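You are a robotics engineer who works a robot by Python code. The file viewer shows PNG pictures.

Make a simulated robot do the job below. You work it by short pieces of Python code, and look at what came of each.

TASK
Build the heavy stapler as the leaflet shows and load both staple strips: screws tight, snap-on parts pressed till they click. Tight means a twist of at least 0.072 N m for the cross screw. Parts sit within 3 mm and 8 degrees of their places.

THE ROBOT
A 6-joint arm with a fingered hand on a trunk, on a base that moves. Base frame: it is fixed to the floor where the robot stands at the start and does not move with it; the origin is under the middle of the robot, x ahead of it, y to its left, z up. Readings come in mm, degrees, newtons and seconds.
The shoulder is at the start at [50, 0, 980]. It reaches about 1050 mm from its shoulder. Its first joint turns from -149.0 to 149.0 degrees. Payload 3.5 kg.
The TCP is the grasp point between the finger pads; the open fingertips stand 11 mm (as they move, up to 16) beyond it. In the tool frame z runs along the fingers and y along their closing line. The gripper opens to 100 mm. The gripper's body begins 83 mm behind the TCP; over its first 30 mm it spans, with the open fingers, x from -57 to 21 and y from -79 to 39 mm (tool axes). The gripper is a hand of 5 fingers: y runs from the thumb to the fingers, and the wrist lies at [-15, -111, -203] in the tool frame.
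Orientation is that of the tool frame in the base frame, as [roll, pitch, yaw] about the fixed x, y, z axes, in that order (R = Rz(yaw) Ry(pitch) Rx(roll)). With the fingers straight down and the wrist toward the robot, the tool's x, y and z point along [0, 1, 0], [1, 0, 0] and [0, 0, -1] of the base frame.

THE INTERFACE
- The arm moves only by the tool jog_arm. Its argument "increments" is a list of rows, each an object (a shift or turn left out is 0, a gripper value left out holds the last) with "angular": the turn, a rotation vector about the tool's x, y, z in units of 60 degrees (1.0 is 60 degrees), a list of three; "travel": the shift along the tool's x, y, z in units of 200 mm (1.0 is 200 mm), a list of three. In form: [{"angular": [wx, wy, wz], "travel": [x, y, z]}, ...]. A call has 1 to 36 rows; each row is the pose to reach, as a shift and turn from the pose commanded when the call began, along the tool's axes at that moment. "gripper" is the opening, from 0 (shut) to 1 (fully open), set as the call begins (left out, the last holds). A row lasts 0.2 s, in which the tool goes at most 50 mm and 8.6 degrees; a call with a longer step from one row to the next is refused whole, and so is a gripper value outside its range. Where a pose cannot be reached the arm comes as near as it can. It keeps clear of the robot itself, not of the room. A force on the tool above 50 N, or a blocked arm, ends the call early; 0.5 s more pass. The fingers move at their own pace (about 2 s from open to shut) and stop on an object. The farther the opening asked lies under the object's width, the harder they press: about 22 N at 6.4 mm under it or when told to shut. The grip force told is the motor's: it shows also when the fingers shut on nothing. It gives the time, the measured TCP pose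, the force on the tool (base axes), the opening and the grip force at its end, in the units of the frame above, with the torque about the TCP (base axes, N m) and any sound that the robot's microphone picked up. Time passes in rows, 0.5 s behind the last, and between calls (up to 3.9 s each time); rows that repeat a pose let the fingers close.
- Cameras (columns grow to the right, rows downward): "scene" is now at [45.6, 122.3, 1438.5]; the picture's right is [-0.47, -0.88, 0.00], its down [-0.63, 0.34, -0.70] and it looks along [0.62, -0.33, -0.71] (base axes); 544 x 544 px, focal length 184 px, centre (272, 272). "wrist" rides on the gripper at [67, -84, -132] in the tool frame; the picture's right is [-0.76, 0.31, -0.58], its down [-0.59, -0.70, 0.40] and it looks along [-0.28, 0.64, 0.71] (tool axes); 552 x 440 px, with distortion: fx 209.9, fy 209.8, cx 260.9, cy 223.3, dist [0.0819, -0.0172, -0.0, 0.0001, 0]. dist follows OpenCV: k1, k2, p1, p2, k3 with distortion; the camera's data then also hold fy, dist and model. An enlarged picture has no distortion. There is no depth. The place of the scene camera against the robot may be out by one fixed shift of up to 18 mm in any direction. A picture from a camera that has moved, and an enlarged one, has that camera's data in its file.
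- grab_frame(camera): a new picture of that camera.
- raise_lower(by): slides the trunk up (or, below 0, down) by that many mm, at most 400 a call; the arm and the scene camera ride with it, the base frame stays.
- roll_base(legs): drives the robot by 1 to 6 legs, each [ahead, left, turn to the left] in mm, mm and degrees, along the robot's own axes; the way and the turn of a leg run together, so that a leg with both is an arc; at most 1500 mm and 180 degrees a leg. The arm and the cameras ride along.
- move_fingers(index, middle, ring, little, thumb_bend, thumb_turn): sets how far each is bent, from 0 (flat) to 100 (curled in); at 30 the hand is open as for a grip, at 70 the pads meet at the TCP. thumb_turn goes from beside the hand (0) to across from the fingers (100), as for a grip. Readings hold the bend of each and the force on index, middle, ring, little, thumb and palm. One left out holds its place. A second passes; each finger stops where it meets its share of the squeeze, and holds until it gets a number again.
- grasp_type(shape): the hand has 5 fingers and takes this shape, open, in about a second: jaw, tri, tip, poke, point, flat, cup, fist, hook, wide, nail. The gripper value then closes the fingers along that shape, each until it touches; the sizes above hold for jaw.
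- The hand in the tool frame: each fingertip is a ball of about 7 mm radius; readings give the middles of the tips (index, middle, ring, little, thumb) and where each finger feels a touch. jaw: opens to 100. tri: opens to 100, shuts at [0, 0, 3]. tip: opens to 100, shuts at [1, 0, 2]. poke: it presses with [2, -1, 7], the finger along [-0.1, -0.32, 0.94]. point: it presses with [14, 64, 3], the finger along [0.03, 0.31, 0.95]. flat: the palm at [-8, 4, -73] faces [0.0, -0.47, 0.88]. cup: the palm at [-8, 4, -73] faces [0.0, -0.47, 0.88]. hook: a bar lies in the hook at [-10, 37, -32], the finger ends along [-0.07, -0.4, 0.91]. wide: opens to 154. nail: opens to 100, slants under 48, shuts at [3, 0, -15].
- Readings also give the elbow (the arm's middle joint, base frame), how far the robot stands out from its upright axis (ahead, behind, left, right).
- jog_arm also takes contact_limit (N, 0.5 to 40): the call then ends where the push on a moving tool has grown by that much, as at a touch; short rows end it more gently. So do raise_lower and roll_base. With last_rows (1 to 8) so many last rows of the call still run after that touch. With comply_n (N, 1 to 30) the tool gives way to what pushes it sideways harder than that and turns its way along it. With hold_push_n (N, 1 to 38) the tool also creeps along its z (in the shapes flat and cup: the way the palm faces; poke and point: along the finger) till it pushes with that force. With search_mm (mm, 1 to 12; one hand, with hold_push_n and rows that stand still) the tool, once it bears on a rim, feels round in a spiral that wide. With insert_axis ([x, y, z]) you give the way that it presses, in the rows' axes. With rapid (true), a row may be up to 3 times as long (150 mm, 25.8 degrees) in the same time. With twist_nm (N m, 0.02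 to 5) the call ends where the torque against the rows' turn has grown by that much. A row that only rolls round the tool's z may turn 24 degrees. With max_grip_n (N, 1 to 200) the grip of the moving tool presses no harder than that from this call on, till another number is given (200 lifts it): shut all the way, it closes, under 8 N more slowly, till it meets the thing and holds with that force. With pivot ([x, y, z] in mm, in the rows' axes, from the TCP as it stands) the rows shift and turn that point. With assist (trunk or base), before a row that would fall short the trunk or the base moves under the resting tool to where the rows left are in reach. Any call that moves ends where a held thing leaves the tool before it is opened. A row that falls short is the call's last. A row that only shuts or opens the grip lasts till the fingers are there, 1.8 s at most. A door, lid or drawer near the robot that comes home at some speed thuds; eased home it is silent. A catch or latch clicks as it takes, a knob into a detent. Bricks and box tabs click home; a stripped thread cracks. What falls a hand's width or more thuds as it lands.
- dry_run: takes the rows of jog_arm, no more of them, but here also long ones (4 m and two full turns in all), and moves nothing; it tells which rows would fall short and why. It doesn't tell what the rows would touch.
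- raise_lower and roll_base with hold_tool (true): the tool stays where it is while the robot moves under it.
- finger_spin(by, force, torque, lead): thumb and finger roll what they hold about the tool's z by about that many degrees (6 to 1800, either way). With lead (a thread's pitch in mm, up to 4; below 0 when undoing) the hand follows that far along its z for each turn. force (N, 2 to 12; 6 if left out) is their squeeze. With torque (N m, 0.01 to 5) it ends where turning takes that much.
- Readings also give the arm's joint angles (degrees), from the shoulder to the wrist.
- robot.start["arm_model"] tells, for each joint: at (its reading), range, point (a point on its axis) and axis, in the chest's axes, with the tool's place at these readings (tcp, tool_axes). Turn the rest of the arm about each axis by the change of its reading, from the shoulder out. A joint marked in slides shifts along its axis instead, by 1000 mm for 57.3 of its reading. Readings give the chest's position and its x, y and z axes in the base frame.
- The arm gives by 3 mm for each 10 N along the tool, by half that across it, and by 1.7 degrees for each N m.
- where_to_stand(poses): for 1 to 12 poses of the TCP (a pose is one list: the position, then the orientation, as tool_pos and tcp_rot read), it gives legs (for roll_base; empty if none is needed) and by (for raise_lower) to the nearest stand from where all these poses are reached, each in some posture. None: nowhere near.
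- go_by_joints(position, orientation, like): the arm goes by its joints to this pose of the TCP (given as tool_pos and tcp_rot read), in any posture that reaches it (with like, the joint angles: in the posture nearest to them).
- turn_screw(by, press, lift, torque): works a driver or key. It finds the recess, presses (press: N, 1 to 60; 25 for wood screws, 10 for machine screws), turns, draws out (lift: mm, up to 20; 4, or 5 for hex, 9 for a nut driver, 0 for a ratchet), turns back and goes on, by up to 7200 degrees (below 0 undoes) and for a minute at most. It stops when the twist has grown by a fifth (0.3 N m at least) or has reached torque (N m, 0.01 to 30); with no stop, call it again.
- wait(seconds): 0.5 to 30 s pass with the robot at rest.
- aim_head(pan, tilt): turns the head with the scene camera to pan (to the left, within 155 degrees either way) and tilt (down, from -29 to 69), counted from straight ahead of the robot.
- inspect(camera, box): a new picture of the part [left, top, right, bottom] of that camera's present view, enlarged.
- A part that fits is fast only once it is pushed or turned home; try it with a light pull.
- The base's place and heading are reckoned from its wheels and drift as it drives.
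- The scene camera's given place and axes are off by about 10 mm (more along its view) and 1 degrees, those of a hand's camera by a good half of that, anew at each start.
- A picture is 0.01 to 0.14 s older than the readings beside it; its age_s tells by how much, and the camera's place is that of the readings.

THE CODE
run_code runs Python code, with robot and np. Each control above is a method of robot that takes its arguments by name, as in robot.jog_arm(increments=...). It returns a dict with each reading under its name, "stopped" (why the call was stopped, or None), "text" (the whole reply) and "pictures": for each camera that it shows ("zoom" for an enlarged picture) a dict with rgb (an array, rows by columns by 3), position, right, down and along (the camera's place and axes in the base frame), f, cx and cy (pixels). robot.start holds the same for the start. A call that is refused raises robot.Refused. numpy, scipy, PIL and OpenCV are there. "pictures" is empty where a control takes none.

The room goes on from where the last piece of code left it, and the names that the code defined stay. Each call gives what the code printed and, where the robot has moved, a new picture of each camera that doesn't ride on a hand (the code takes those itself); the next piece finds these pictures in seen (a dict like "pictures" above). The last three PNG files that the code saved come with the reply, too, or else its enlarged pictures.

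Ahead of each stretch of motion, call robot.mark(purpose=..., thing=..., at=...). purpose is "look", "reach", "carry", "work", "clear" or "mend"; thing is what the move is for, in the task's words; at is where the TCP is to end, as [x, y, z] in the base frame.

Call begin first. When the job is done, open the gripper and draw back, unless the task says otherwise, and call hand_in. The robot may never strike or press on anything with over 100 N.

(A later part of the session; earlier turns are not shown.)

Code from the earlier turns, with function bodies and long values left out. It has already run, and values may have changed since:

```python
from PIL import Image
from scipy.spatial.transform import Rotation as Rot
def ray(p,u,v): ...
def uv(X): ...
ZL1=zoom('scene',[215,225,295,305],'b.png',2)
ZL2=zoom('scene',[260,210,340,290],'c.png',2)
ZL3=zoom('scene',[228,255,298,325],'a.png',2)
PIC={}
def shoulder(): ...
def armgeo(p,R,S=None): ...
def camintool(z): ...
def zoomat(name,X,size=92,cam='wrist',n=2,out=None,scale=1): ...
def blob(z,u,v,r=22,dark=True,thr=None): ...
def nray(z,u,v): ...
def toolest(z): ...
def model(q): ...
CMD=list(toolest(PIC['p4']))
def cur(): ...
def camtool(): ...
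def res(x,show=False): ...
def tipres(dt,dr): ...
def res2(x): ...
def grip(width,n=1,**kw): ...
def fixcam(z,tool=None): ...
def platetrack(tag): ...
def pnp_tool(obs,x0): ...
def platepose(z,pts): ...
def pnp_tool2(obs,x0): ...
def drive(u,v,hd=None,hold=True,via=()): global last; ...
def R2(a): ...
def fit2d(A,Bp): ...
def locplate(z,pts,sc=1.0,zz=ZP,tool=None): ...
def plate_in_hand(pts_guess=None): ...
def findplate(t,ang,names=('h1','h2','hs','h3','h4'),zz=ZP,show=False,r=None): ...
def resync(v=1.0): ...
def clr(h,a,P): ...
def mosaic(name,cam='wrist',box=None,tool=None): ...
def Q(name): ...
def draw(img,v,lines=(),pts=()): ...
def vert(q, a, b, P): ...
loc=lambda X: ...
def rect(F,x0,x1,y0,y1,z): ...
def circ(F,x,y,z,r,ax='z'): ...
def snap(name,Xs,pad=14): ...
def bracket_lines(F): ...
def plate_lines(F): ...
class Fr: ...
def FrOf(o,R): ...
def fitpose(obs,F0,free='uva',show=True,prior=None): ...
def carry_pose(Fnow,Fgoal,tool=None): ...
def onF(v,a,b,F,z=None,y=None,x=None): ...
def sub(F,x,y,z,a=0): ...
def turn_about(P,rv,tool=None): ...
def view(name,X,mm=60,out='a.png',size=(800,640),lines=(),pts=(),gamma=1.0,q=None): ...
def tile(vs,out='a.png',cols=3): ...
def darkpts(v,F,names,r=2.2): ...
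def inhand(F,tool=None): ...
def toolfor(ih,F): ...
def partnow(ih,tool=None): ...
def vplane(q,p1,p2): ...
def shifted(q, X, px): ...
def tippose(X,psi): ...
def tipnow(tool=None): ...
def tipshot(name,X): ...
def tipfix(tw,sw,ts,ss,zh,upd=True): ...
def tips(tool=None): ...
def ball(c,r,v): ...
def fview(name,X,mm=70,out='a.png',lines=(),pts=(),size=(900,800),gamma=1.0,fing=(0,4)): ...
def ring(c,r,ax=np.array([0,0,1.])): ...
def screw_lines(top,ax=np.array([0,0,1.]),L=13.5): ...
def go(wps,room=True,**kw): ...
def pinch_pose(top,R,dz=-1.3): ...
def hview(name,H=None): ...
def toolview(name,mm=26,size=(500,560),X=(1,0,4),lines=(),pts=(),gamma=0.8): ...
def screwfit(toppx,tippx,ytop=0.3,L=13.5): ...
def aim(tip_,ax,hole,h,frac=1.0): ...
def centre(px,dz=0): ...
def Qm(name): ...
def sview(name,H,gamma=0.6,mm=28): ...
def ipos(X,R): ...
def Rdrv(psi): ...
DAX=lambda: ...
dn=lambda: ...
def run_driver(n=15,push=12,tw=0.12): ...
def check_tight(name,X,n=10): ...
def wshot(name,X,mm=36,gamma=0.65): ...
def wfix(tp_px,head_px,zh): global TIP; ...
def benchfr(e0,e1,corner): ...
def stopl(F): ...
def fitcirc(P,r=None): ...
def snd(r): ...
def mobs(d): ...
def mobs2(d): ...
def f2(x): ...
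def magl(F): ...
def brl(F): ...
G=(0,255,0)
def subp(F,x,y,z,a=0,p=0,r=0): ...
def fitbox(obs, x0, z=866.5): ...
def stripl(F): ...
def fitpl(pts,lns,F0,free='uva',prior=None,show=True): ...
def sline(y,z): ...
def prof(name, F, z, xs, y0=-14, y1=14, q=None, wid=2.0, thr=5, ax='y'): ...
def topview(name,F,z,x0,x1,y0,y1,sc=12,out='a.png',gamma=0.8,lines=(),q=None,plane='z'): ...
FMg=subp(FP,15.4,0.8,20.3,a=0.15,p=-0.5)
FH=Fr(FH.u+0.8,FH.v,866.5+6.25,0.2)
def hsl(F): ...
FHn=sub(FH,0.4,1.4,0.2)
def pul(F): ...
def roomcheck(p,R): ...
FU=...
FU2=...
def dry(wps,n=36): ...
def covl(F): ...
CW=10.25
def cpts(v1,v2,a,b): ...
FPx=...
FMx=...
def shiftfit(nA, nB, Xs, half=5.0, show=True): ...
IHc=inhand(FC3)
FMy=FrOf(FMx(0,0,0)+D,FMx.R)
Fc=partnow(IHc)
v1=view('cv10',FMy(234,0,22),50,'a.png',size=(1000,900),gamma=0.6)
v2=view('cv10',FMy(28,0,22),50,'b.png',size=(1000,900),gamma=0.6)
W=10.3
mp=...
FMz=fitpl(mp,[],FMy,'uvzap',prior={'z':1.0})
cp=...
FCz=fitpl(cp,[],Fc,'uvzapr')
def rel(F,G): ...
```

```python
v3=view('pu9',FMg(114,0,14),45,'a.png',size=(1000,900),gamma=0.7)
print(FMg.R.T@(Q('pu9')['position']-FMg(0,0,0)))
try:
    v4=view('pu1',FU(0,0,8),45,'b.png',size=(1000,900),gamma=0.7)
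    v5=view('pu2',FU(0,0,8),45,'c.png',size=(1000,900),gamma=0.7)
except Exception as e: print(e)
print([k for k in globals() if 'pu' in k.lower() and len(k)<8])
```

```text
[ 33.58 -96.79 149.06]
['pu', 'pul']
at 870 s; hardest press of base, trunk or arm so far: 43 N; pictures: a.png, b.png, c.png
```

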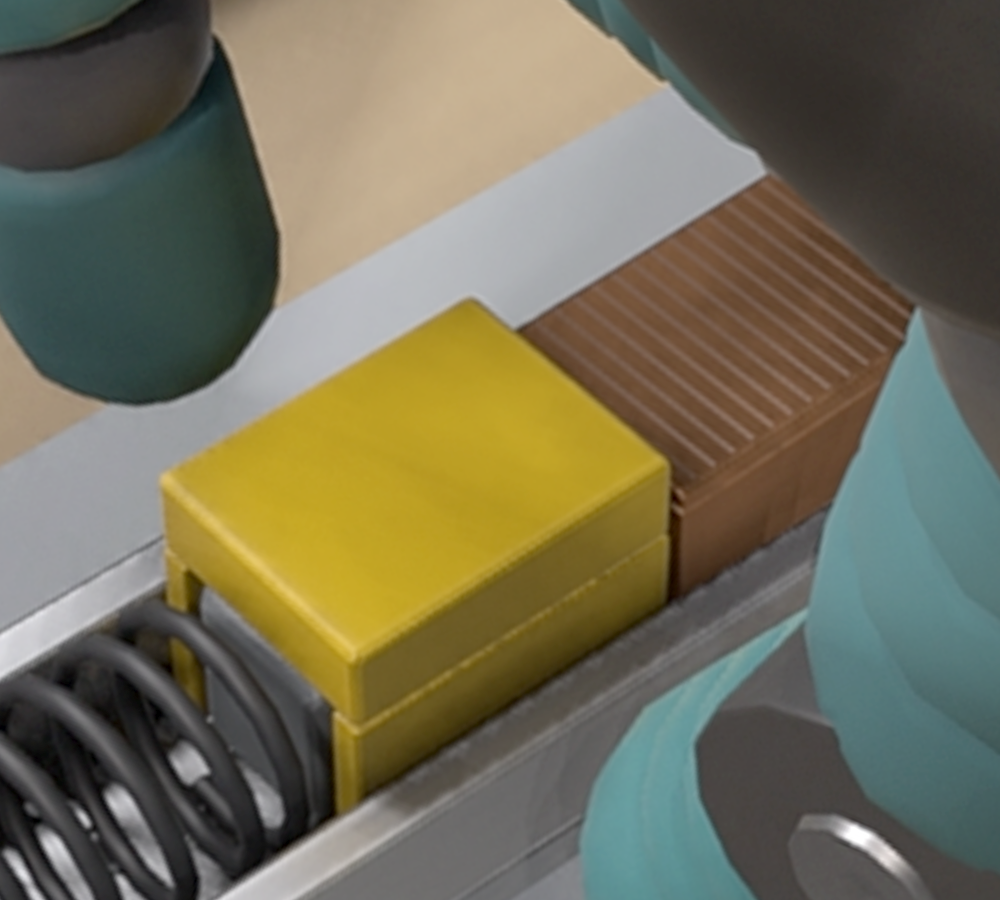

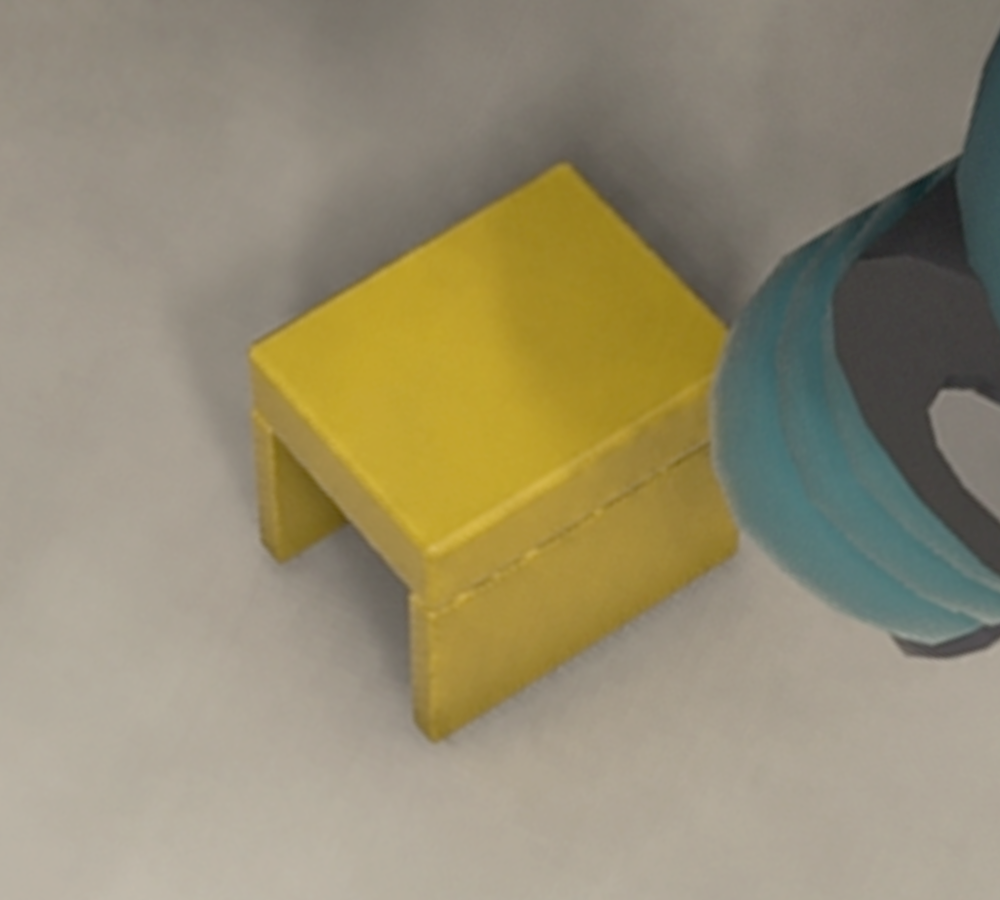

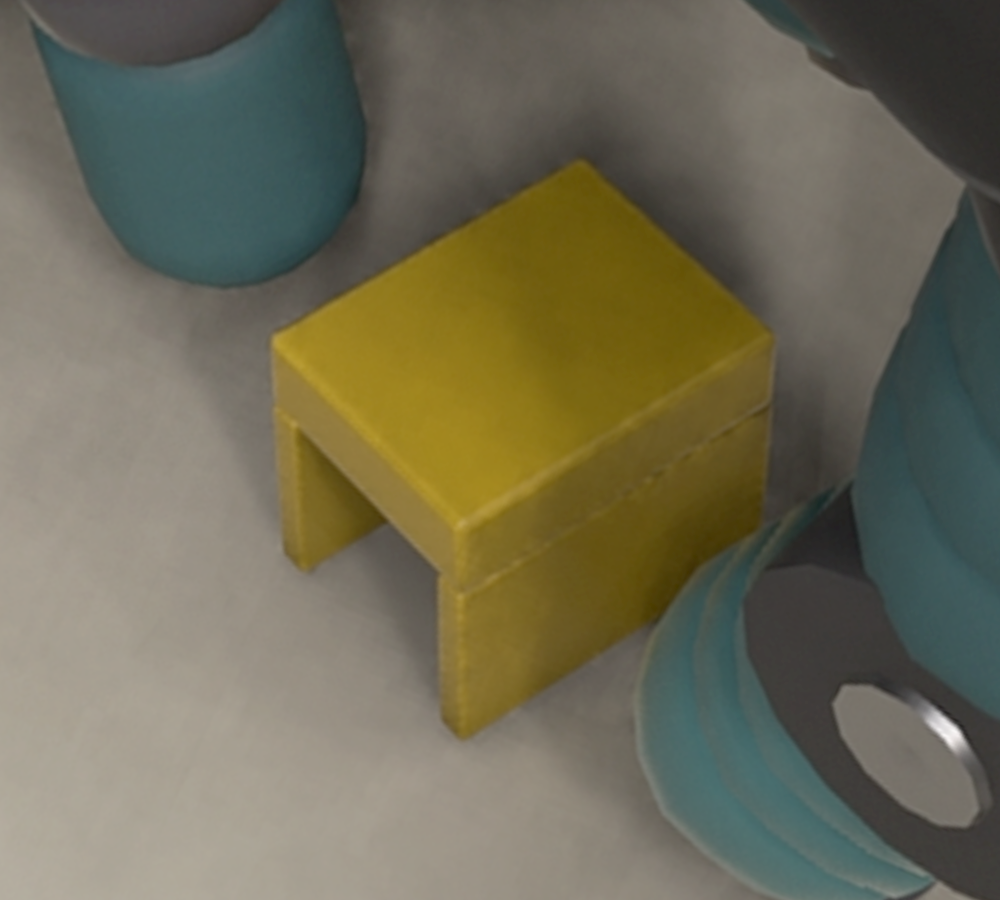

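```python
def loc(v,px,F,z):
    o,d=ray(v,*px); ol=F.R.T@(o-F(0,0,0)); dl=F.R.T@d; t=(z-ol[2])/dl[2]; return ol+t*dl
for z in (18.0,18.6,19.2):
    print(z,[np.round(loc(v3,px,FMg,z),2) for px in [(160,480),(471,295),(671,463),(357,660)]])
print('near wall inner',[np.round(loc(v3,px,FMg,9.5),2) for px in [(216,897),(340,815),(670,603),(828,510)]])
print('near wall outer',[np.round(loc(v3,px,FMg,9.5),2) for px in [(290,900),(410,828),(810,570)]])
print('far wall outer',[np.round(loc(v3,px,FMg,9.5),2) for px in [(0,632),(163,540)]])
print('far wall inner',[np.round(loc(v3,px,FMg,9.5),2) for px in [(0,679),(165,582)]])
print('strip',[np.round(loc(v3,px,FMg,15.5),2) for px in [(520,330),(768,176),(683,505),(890,365)]])
print('pu2',[np.round(loc(v5,px,FU,16.3),2) for px in [(271,338),(582,158),(776,335),(460,528)]],[np.round(loc(v5,px,FU,0),2) for px in [(284,553),(463,740)]])
```

```text
18.0 [array([99.25,  5.36, 18.  ]), array([116.8 ,   5.32,  18.  ]), array([116.78,  -8.29,  18.  ]), array([99.37, -8.14, 18.  ])]
18.6 [array([98.95,  4.89, 18.6 ]), array([116.42,   4.85,  18.6 ]), array([116.4,  -8.7,  18.6]), array([99.07, -8.55, 18.6 ])]
19.2 [array([98.65,  4.42, 19.2 ]), array([116.04,   4.38,  19.2 ]), array([116.02,  -9.1 ,  19.2 ]), array([98.77, -8.96, 19.2 ])]
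near wall inner [array([90.92, -8.71,  9.5 ]), array([97.64, -8.69,  9.5 ]), array([116.43,  -8.92,   9.5 ]), array([125.69,  -9.41,   9.5 ])]
near wall outer [array([ 93.21, -10.87,   9.5 ]), array([ 99.48, -11.19,   9.5 ]), array([122.56, -11.55,   9.5 ])]
far wall outer [array([92.51,  9.24,  9.5 ]), array([101.38,   8.92,   9.5 ])]
far wall inner [array([90.93,  7.  ,  9.5 ]), array([99.92,  6.82,  9.5 ])]
strip [array([118.64,   4.07,  15.5 ]), array([134.22,   4.25,  15.5 ]), array([117.09,  -8.82,  15.5 ]), array([129.95,  -8.53,  15.5 ])]
pu2 [array([-8.1 ,  5.75, 16.3 ]), array([ 9.21,  5.71, 16.3 ]), array([ 9.18, -7.67, 16.3 ]), array([-8.09, -7.57, 16.3 ])] [array([-7.7 ,  6.49,  0.  ]), array([-7.68, -7.05,  0.  ])]
at 870 s; hardest press of base, trunk or arm so far: 43 N; pictures: none, as the robot has not moved
```

```python
ex,ey,ez=FMz.R.T
tool_now=PIC['cv10']['tool']; print(uv(tool_now[0]),uv(CMD[0]))
p0,R0=CMD[0].copy(),CMD[1].copy()
off=tool_now[0]-p0
P1=p0+2.7*ez-0.3*ey
P2=p0+2.9*ez-1.0*ey+0.3*ex
piv=FCz(204,0,9.5)+(P2-p0)-1.9*ez
Rr=Rot.from_rotvec(-ey*np.radians(3.6)).as_matrix()
P3=piv+Rr@(P2-piv)-0.6*ez; R3=Rr@R0
Ft=FrOf(piv+Rr@(FCz(0,0,0)+(P2-p0)-1.9*ez-piv)-0.6*ez,Rr@FCz.R)
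for P in [(6.1,0,0),(202.2,0,0)]: print(P,FMz.inv(Ft(*P)).round(2))
print(uv(P3-p0))
robot.mark(purpose='carry',thing='cover',at=P3.tolist())
r=go([(P1,R0),(P2,R0)],step=1.0,blend=0.3,upd=False)
r=go([(P3,R3)],step=1.0,contact_limit=4.0,hold=2,upd=False)
snap('cv11',[FMy(0,0,0),FMy(250,0,0),FMy(0,0,40),FMy(250,0,45),FMy(120,30,0),FMy(120,-30,0)])
v1=view('cv11',FMy(234,0,22),50,'a.png',size=(1000,900),gamma=0.6)
v2=view('cv11',FMy(28,0,22),50,'b.png',size=(1000,900),gamma=0.6)
view('cv11',FMy(125,0,15),300,'c.png',size=(1200,760),gamma=0.7)
```

```text
[1246.81  184.32  926.4 ] [1246.59  184.72  924.47]
(6.1, 0, 0) [39.24 -0.59 11.05]
(202.2, 0, 0) [235.34  -0.51  11.17]
[-0.07 -0.99 -2.95]
t 871.3 uv [1245.95  184.28  927.9 ] psi -94.2 zaxis [  6.5  -0.4 -56.9] F [-0.24 -0.18  0.5 ] T [ 25.  32. -40.] w 15.4 gf 15.6 ff [8.1, 6.2, 0.0, 0.0, 14.6, 0.1] J [-6.9, 82.7, 0.0, 10.0, -25.9, -110.0, 144.9] stop None {}
   cmd [1246.84  183.69  927.37] meas-cmd [-0.72  0.93  0.37] [ 0.21 -0.01 -0.02]
t 873.7 uv [1246.64  182.41  921.6 ] psi -94.5 zaxis [  9.9  -0.5 -56.4] F [-0.16 -0.12  1.8 ] T [29. 61. 10.] w 15.3 gf 16.0 ff [7.9, 6.7, 0.0, 0.0, 14.8, 0.0] J [-7.8, 81.9, 0.0, 9.6, -27.9, -108.1, 147.6] stop None {}
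   cmd [1246.52  183.73  921.52] meas-cmd [-0.18 -0.61  0.52] [ 0.23 -0.02 -0.16]
at 874 s; hardest press of base, trunk or arm so far: 43 N; pictures: scene, a.png, b.png, c.png
```

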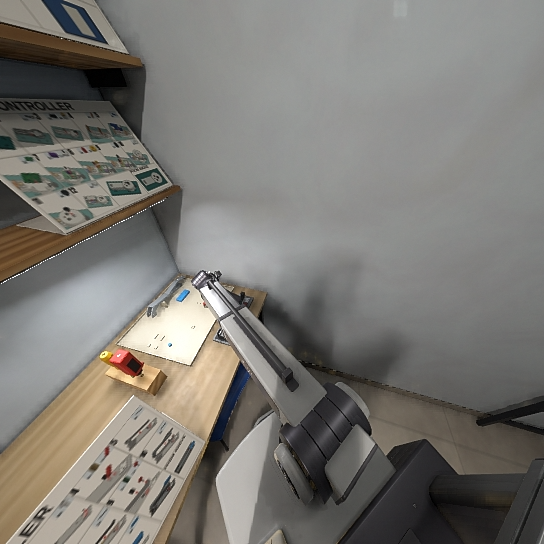

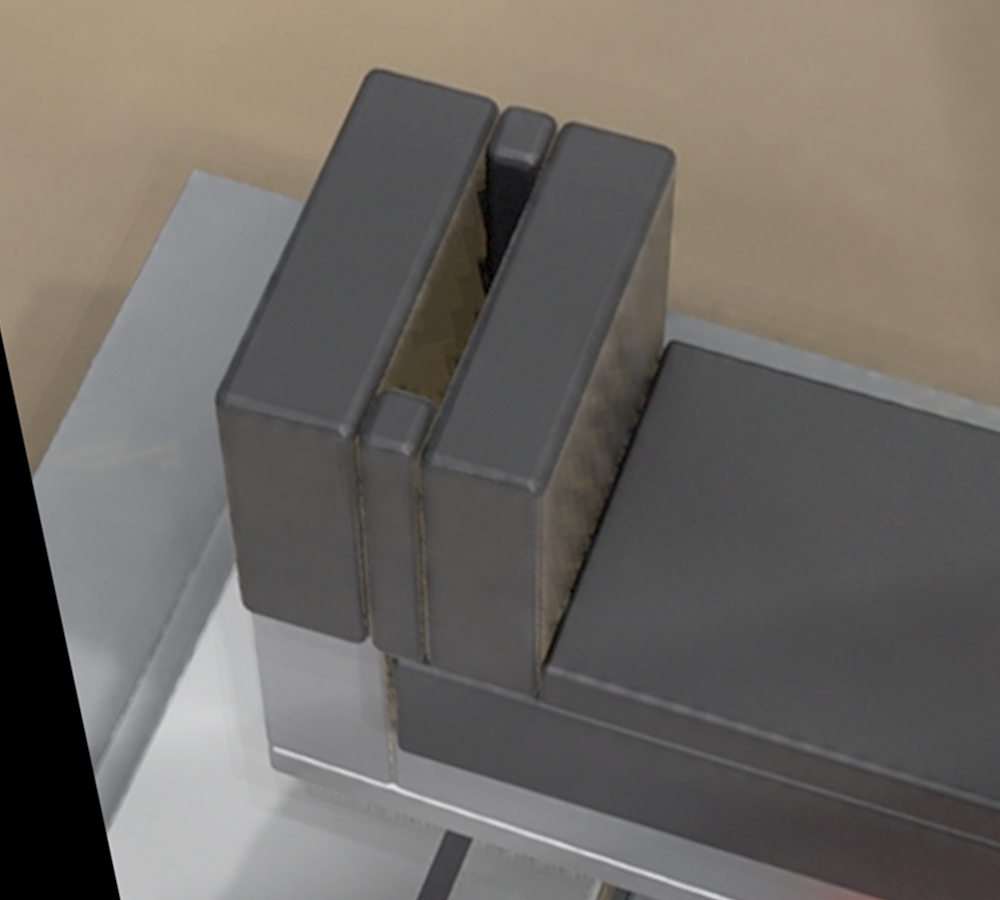

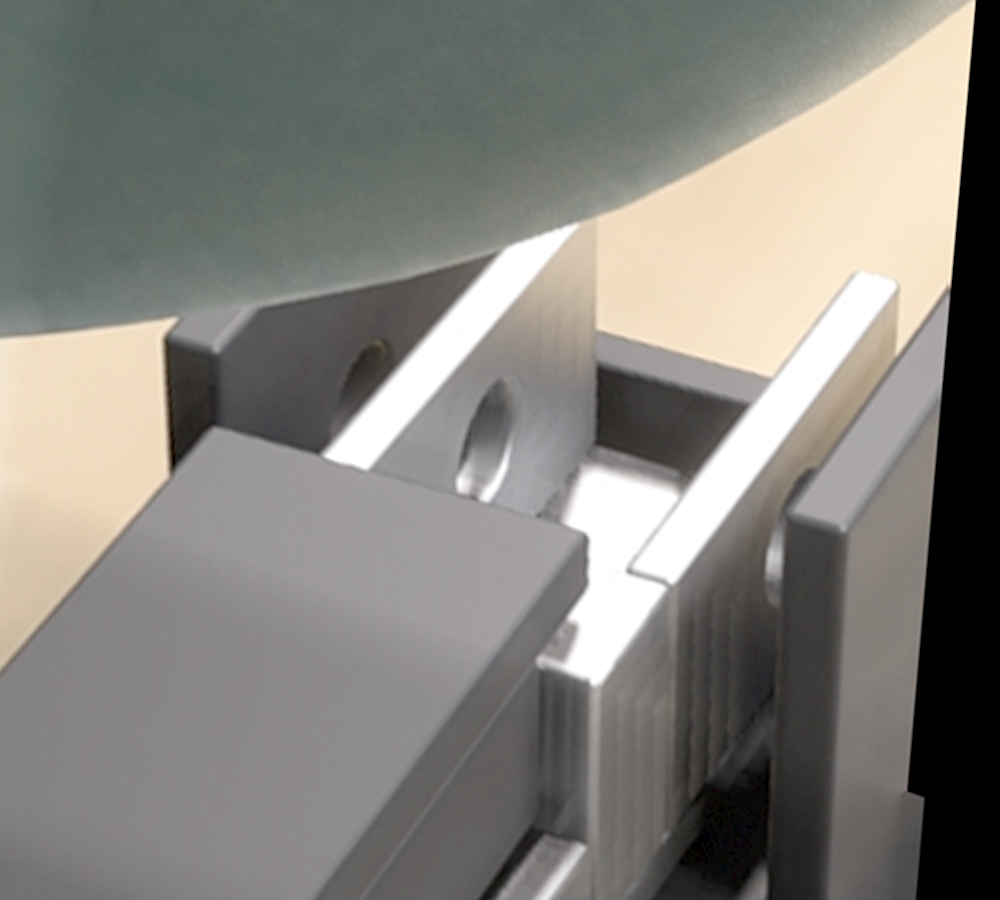

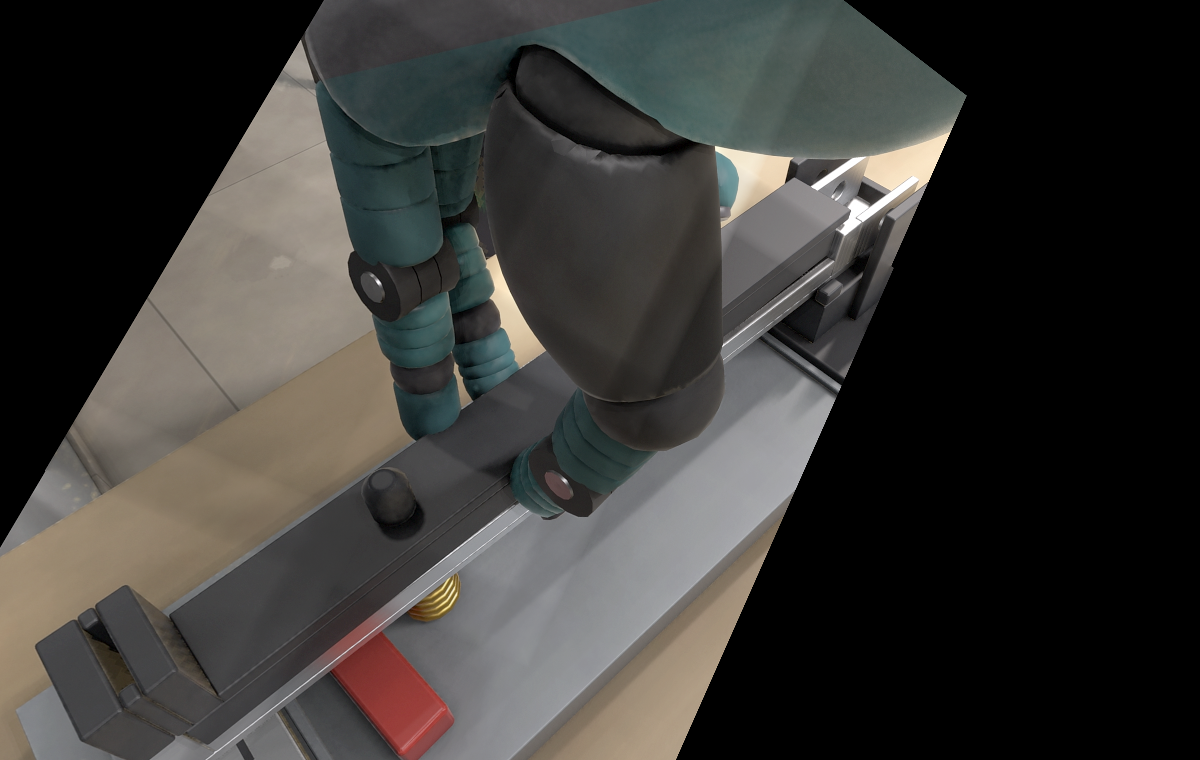

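```python
mp=[(v2,(0,W,19.2),(899,281)),(v2,(38.4,W,19.7),(595,686)),(v2,(38.4,W,9.5),(587,848)),(v2,(29.5,W,19.7),(674,583)),
    (v1,(243.2,W,0),(274,768)),(v1,(235.5,W,0),(392,800))][:5]
FMw=fitpl(mp,[],FMz,'uvzap',prior={'z':1.0,'p':0.5})
cp=cpts(v1,v2,[(215,403),(371,66),(537,494),(677,151),(543,668),(670,340),(244,607),(400,748)],[(214,425),(588,534),None])
FCw=fitpl(cp,[],Ft,'uvzapr')
for P in [(6.1,0,0),(6.1,CW,0),(6.1,-CW,0),(82,0,0),(202.2,CW,0),(202.2,-CW,0)]:
    print(P,FMw.inv(FCw(*P)).round(2))
```

```text
Fr(1093.49,194.83,899.17,-3.30,p=0.38,r=0.19) res [0.18 0.15 0.21 0.19 0.02] []
Fr(1125.90,189.72,909.66,-1.91,p=0.17,r=-0.32) res [0.1  0.12 0.13 0.09 0.28 0.24 0.25 0.14 0.03 0.05] []
(6.1, 0, 0) [38.69 -3.06 10.73]
(6.1, 10.25, 0) [38.44  7.19 10.64]
(6.1, -10.25, 0) [ 38.94 -13.3   10.83]
(82, 0, 0) [114.57  -1.21  11.  ]
(202.2, 10.25, 0) [234.48  11.96  11.34]
(202.2, -10.25, 0) [234.98  -8.54  11.52]
at 874 s; hardest press of base, trunk or arm so far: 43 N; pictures: none, as the robot has not moved
```

```python
ex,ey,ez=FMw.R.T
p0,R0=CMD[0].copy(),CMD[1].copy()
piv=FMw(180,0,15)
Rr=Rot.from_rotvec(-ez*np.radians(1.25)).as_matrix()
P1=piv+Rr@(p0-piv)+0.8*ez+0.2*ex; R1=Rr@R0
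print(uv(P1-p0))
r=go([(P1,R1)],step=0.5,astep=0.4,hold=2,upd=False,contact_limit=5)
def covlook(nm):
    global v1,v2
    snap(nm,[FMy(0,0,0),FMy(250,0,0),FMy(0,0,40),FMy(250,0,45),FMy(120,30,0),FMy(120,-30,0)])
    v1=view(nm,FMy(234,0,22),50,'a.png',size=(1000,900),gamma=0.6)
    v2=view(nm,FMy(28,0,22),50,'b.png',size=(1000,900),gamma=0.6)
covlook('cv12')
```

```text
[0.2  0.57 0.8 ]
t 875.4 uv [1246.72  182.47  921.5 ] psi -95.7 zaxis [ 10.2  -0.8 -56.4] F [-0.97 -0.38  2.5 ] T [-11.  30.   0.] w 14.9 gf 16.0 ff [8.0, 6.8, 0.0, 0.0, 14.6, 0.1] J [-7.6, 81.9, 0.0, 9.8, -27.4, -108.6, 148.7] stop None {}
   cmd [1246.71  184.3   922.32] meas-cmd [ 0.17 -0.51 -0.36] [ 0.2  -0.26 -0.21]
at 875 s; hardest press of base, trunk or arm so far: 43 N; pictures: scene, a.png, b.png
```

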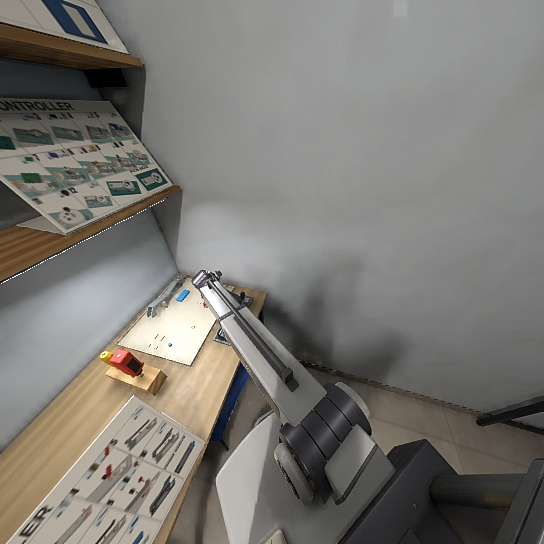

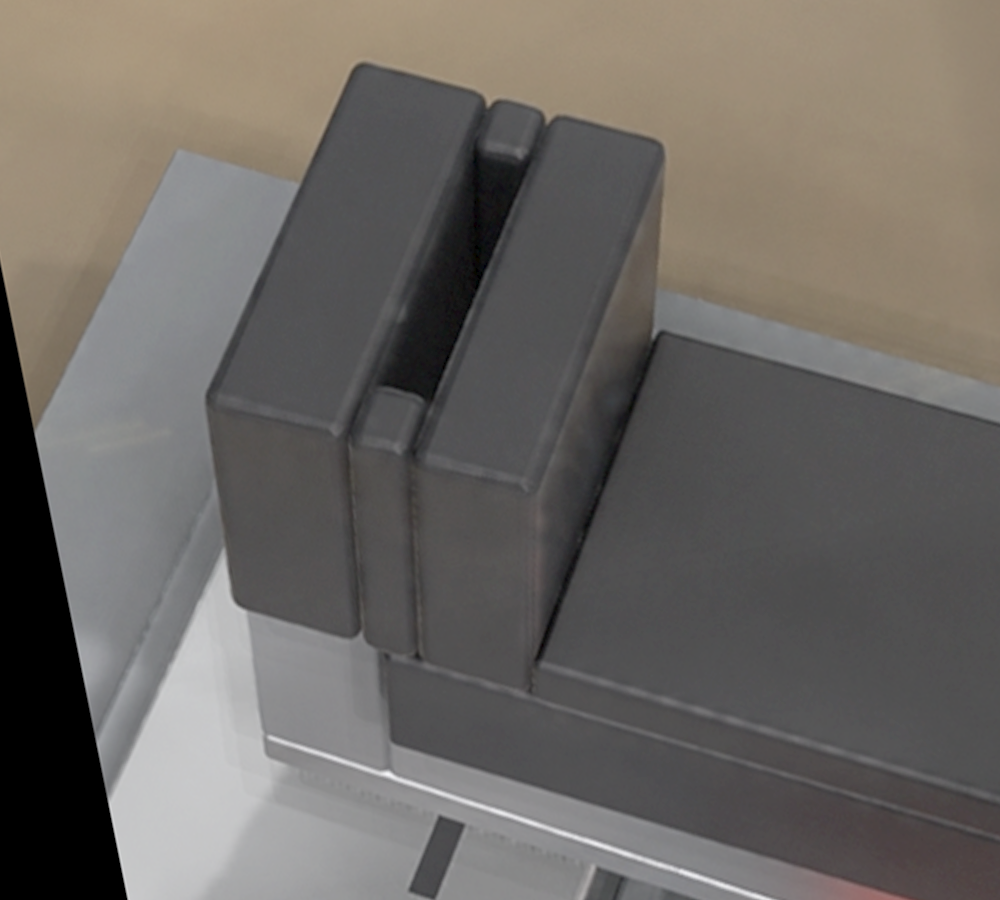

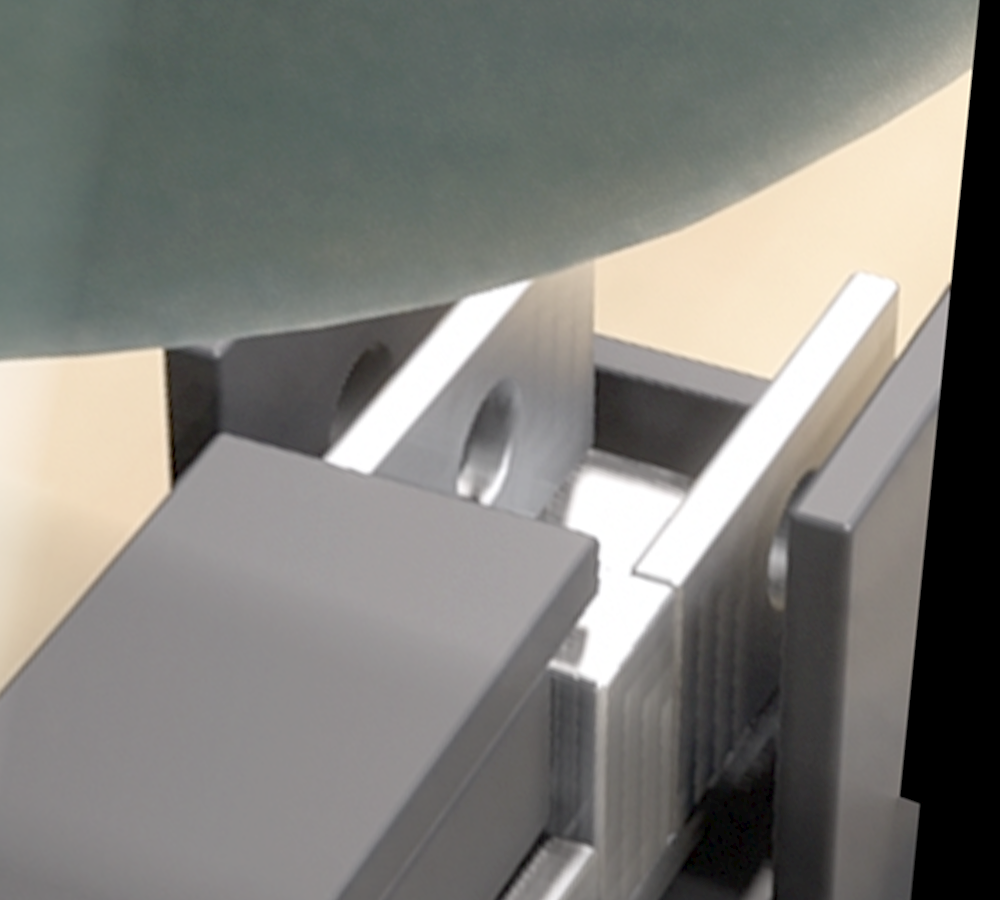

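```python
p0,R0=CMD[0].copy(),CMD[1].copy()
r=go([(p0+2.0*ez,R0)],step=0.7,hold=2,upd=False)
covlook('cv13')
```

```text
t 876.9 uv [1245.92  183.5   922.9 ] psi -95.7 zaxis [ 10.2  -0.9 -56.4] F [-0.56  0.07 -2.5 ] T [10. 20. 20.] w 13.7 gf 15.8 ff [8.1, 5.8, 0.0, 0.0, 13.9, 0.1] J [-7.6, 82.0, 0.0, 9.8, -27.5, -108.7, 148.6] stop None {'heard': 'snap'}
   cmd [1246.73  184.3   924.32] meas-cmd [-0.08 -0.85 -1.47] [ 0.17 -0.22 -0.17]
at 877 s; hardest press of base, trunk or arm so far: 43 N; pictures: scene, a.png, b.png
```

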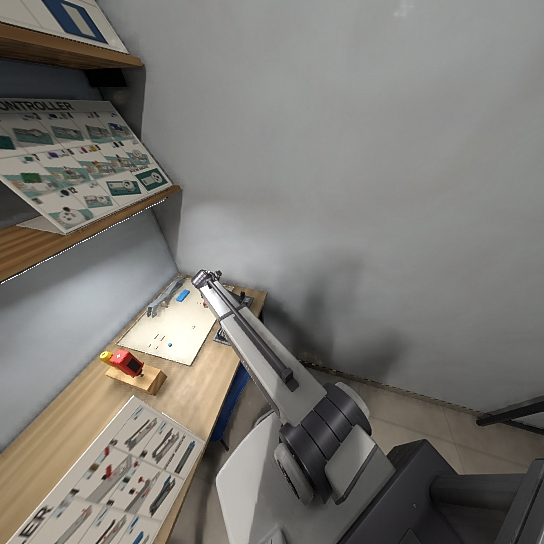

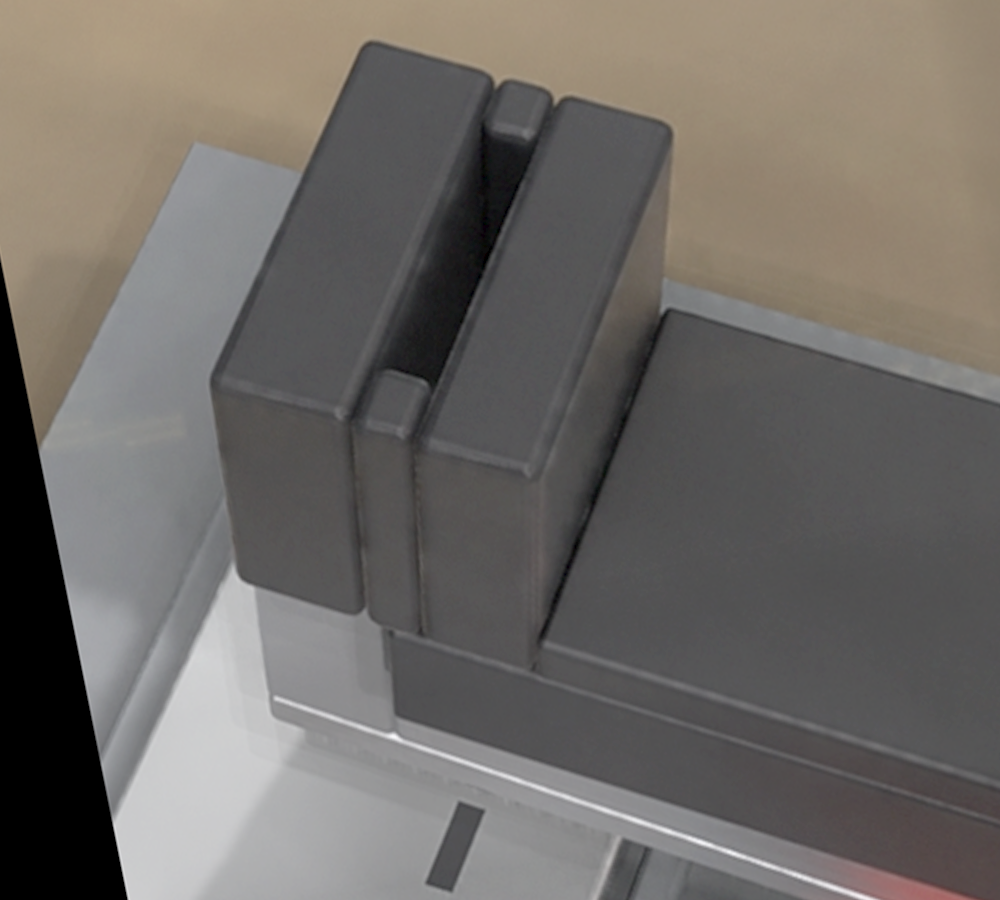

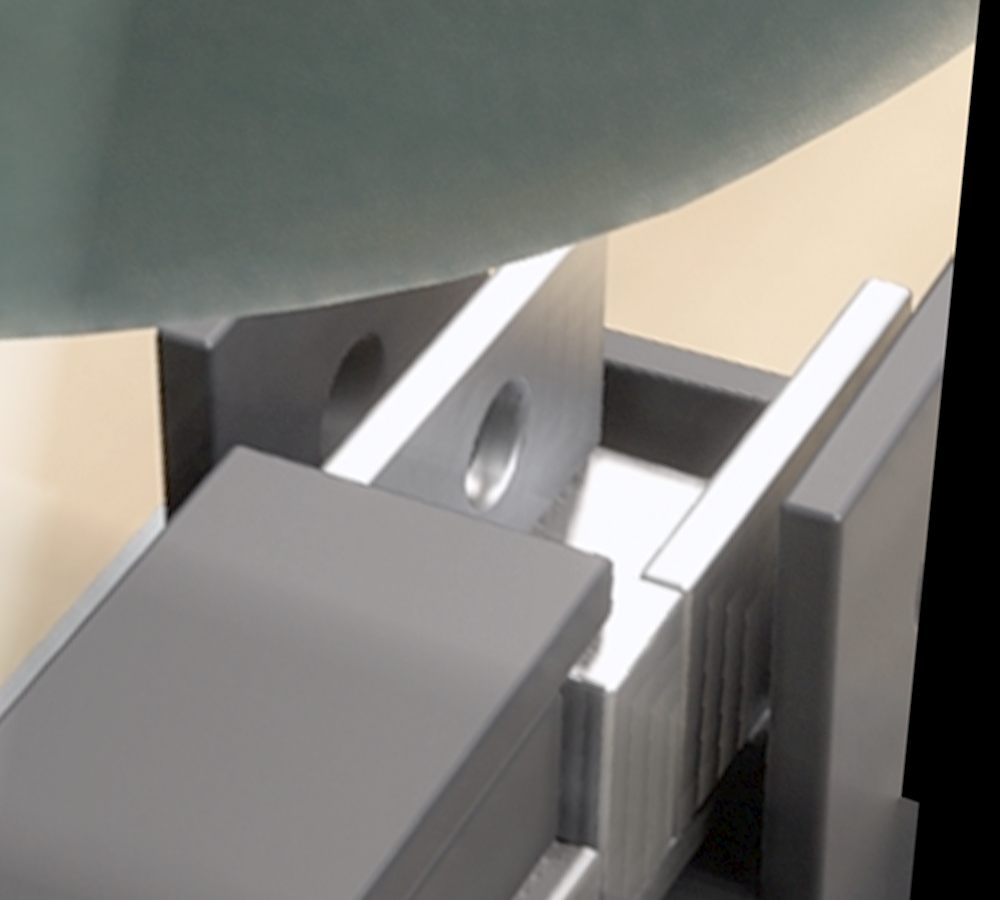

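```python
mp=[(v2,(0,W,19.2),(912,289)),(v2,(38.4,W,19.7),(609,691)),(v2,(38.4,W,9.5),(598,852)),(v2,(29.5,W,19.7),(687,591)),
    (v1,(243.2,W,0),(274,717))]
FMv=fitpl(mp,[],FMw,'uvzap',prior={'z':1.0,'p':0.5})
cp=cpts(v1,v2,[(210,385),(369,39),(535,480),(674,126),(543,644),(667,309),(239,579),(395,717)],[(237,444),(613,561),(559,843)])
FCv=fitpl(cp,[],FCw,'uvzapr')
for P in [(6.1,0,0),(6.1,CW,0),(6.1,-CW,0),(105,0,0),(202.2,CW,0),(202.2,-CW,0)]:
    print(P,FMv.inv(FCv(*P)).round(2))
print(type(ZL1), [k for k in ZL1] if isinstance(ZL1,dict) else ZL1.shape)
for nm,Z in (('a',ZL1),('b',ZL2),('c',ZL3)):
    im=Z['rgb'] if isinstance(Z,dict) else Z
    print(im.shape); Image.fromarray(im).resize((im.shape[1]*2,im.shape[0]*2),Image.BICUBIC).save(nm+'.png')
```

```text
Fr(1094.14,196.03,899.20,-4.03,p=-0.04,r=0.19) res [0.12 0.19 0.25 0.23 0.02] []
Fr(1126.51,191.04,908.97,-2.55,p=-0.41,r=-1.27) res [0.13 0.05 0.09 0.16 0.45 0.21 0.27 0.17 0.2  0.11 0.3 ] []
(6.1, 0, 0) [38.75 -2.51  9.8 ]
(6.1, 10.25, 0) [38.49  7.73  9.53]
(6.1, -10.25, 0) [ 39.02 -12.75  10.06]
(105, 0, 0) [137.62   0.04  10.42]
(202.2, 10.25, 0) [234.52  12.79  10.78]
(202.2, -10.25, 0) [235.05  -7.7   11.3 ]
<class 'dict'> ['position', 'right', 'down', 'along', 'f', 'cx', 'cy', 'age_s', 'rgb']
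(544, 544, 3)
(544, 544, 3)
(544, 544, 3)
at 877 s; hardest press of base, trunk or arm so far: 43 N; pictures: a.png, b.png, c.png
```

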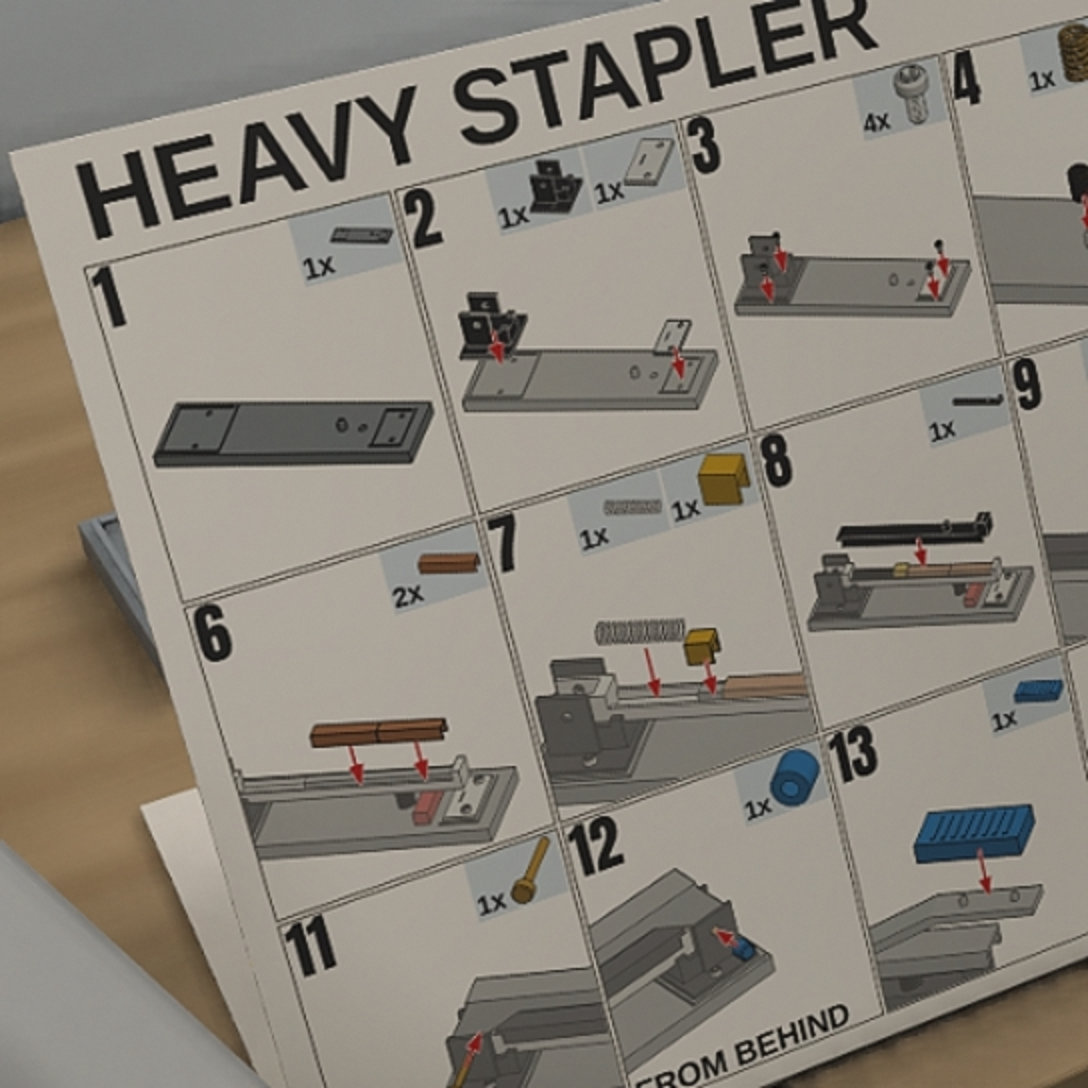

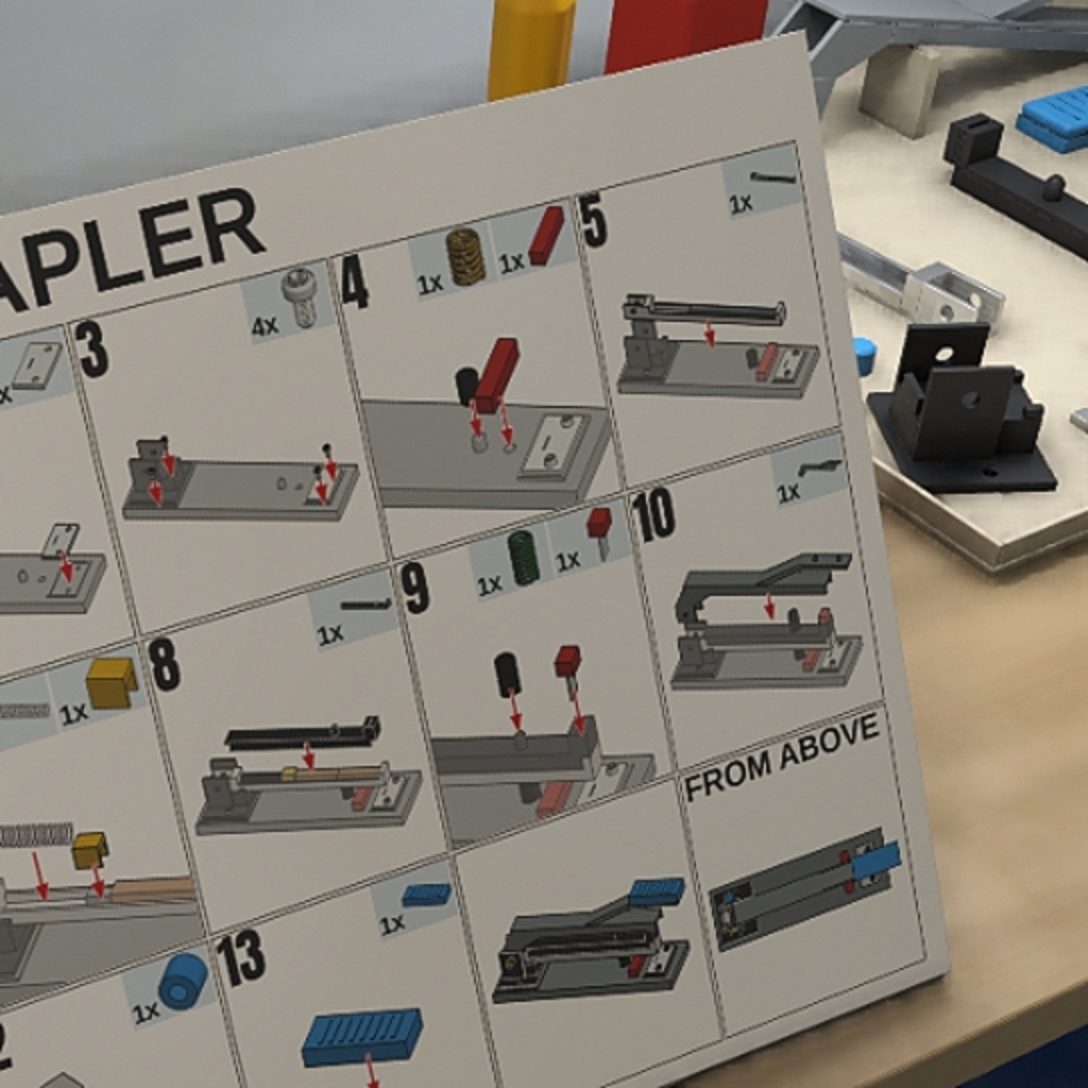

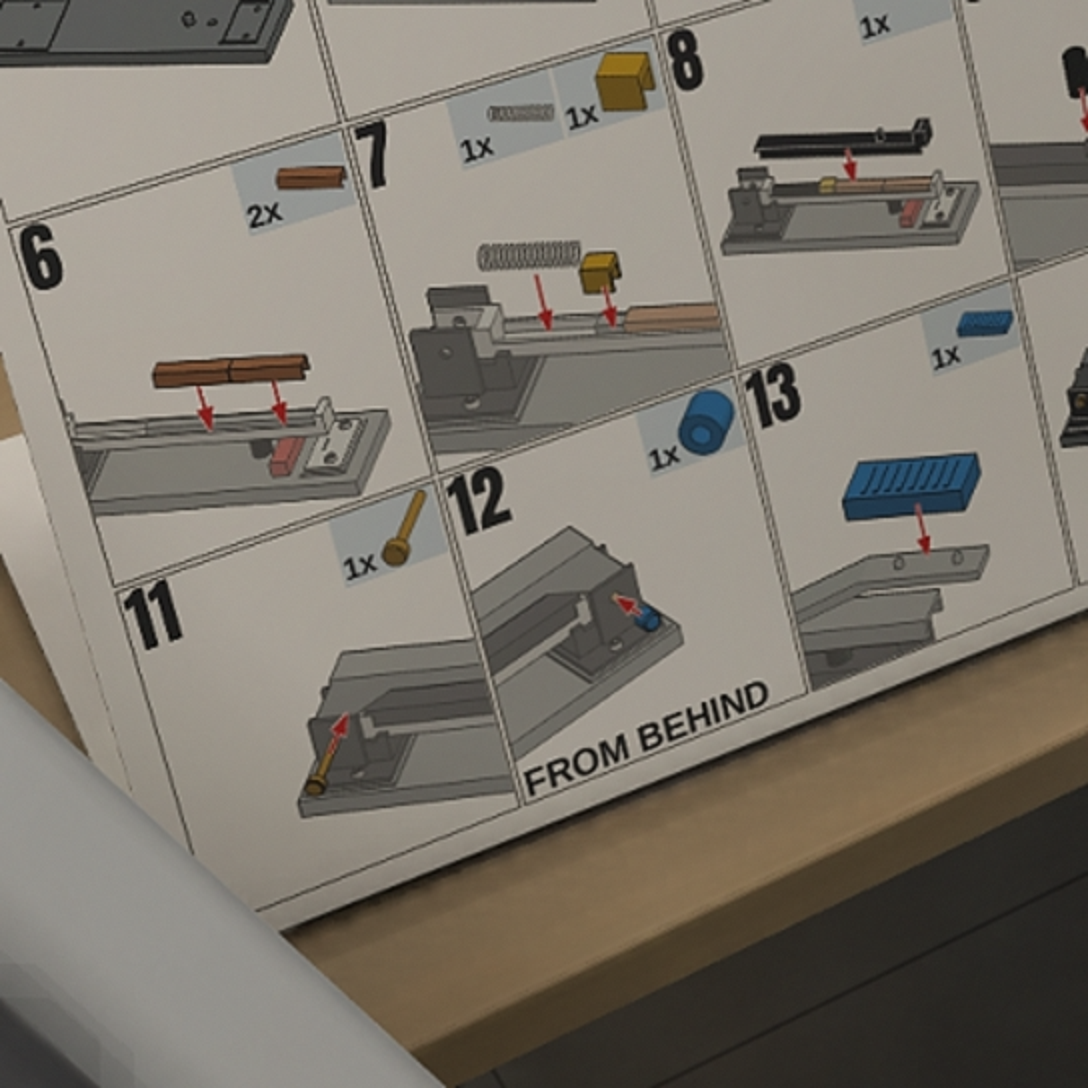

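```python
snap('cv14',[FPx(0,-40,0),FPx(0,40,0),FPx(290,-40,0),FPx(290,40,0),FPx(20,0,50),FPx(260,0,70)],pad=10)
L=[(l,G) for l in plate_lines(FPx)] if not isinstance(plate_lines(FPx)[0],tuple) else plate_lines(FPx)
v1=view('cv14',FPx(245,8,5),110,'a.png',size=(1100,1000),gamma=0.7)
v2=view('cv14',FPx(45,12,20),100,'b.png',size=(1100,1000),gamma=0.6)
view('cv14',FPx(140,0,20),340,'c.png',size=(1300,900),gamma=0.7,lines=L)
```

```text
at 877 s; hardest press of base, trunk or arm so far: 43 N; pictures: a.png, b.png, c.png
```

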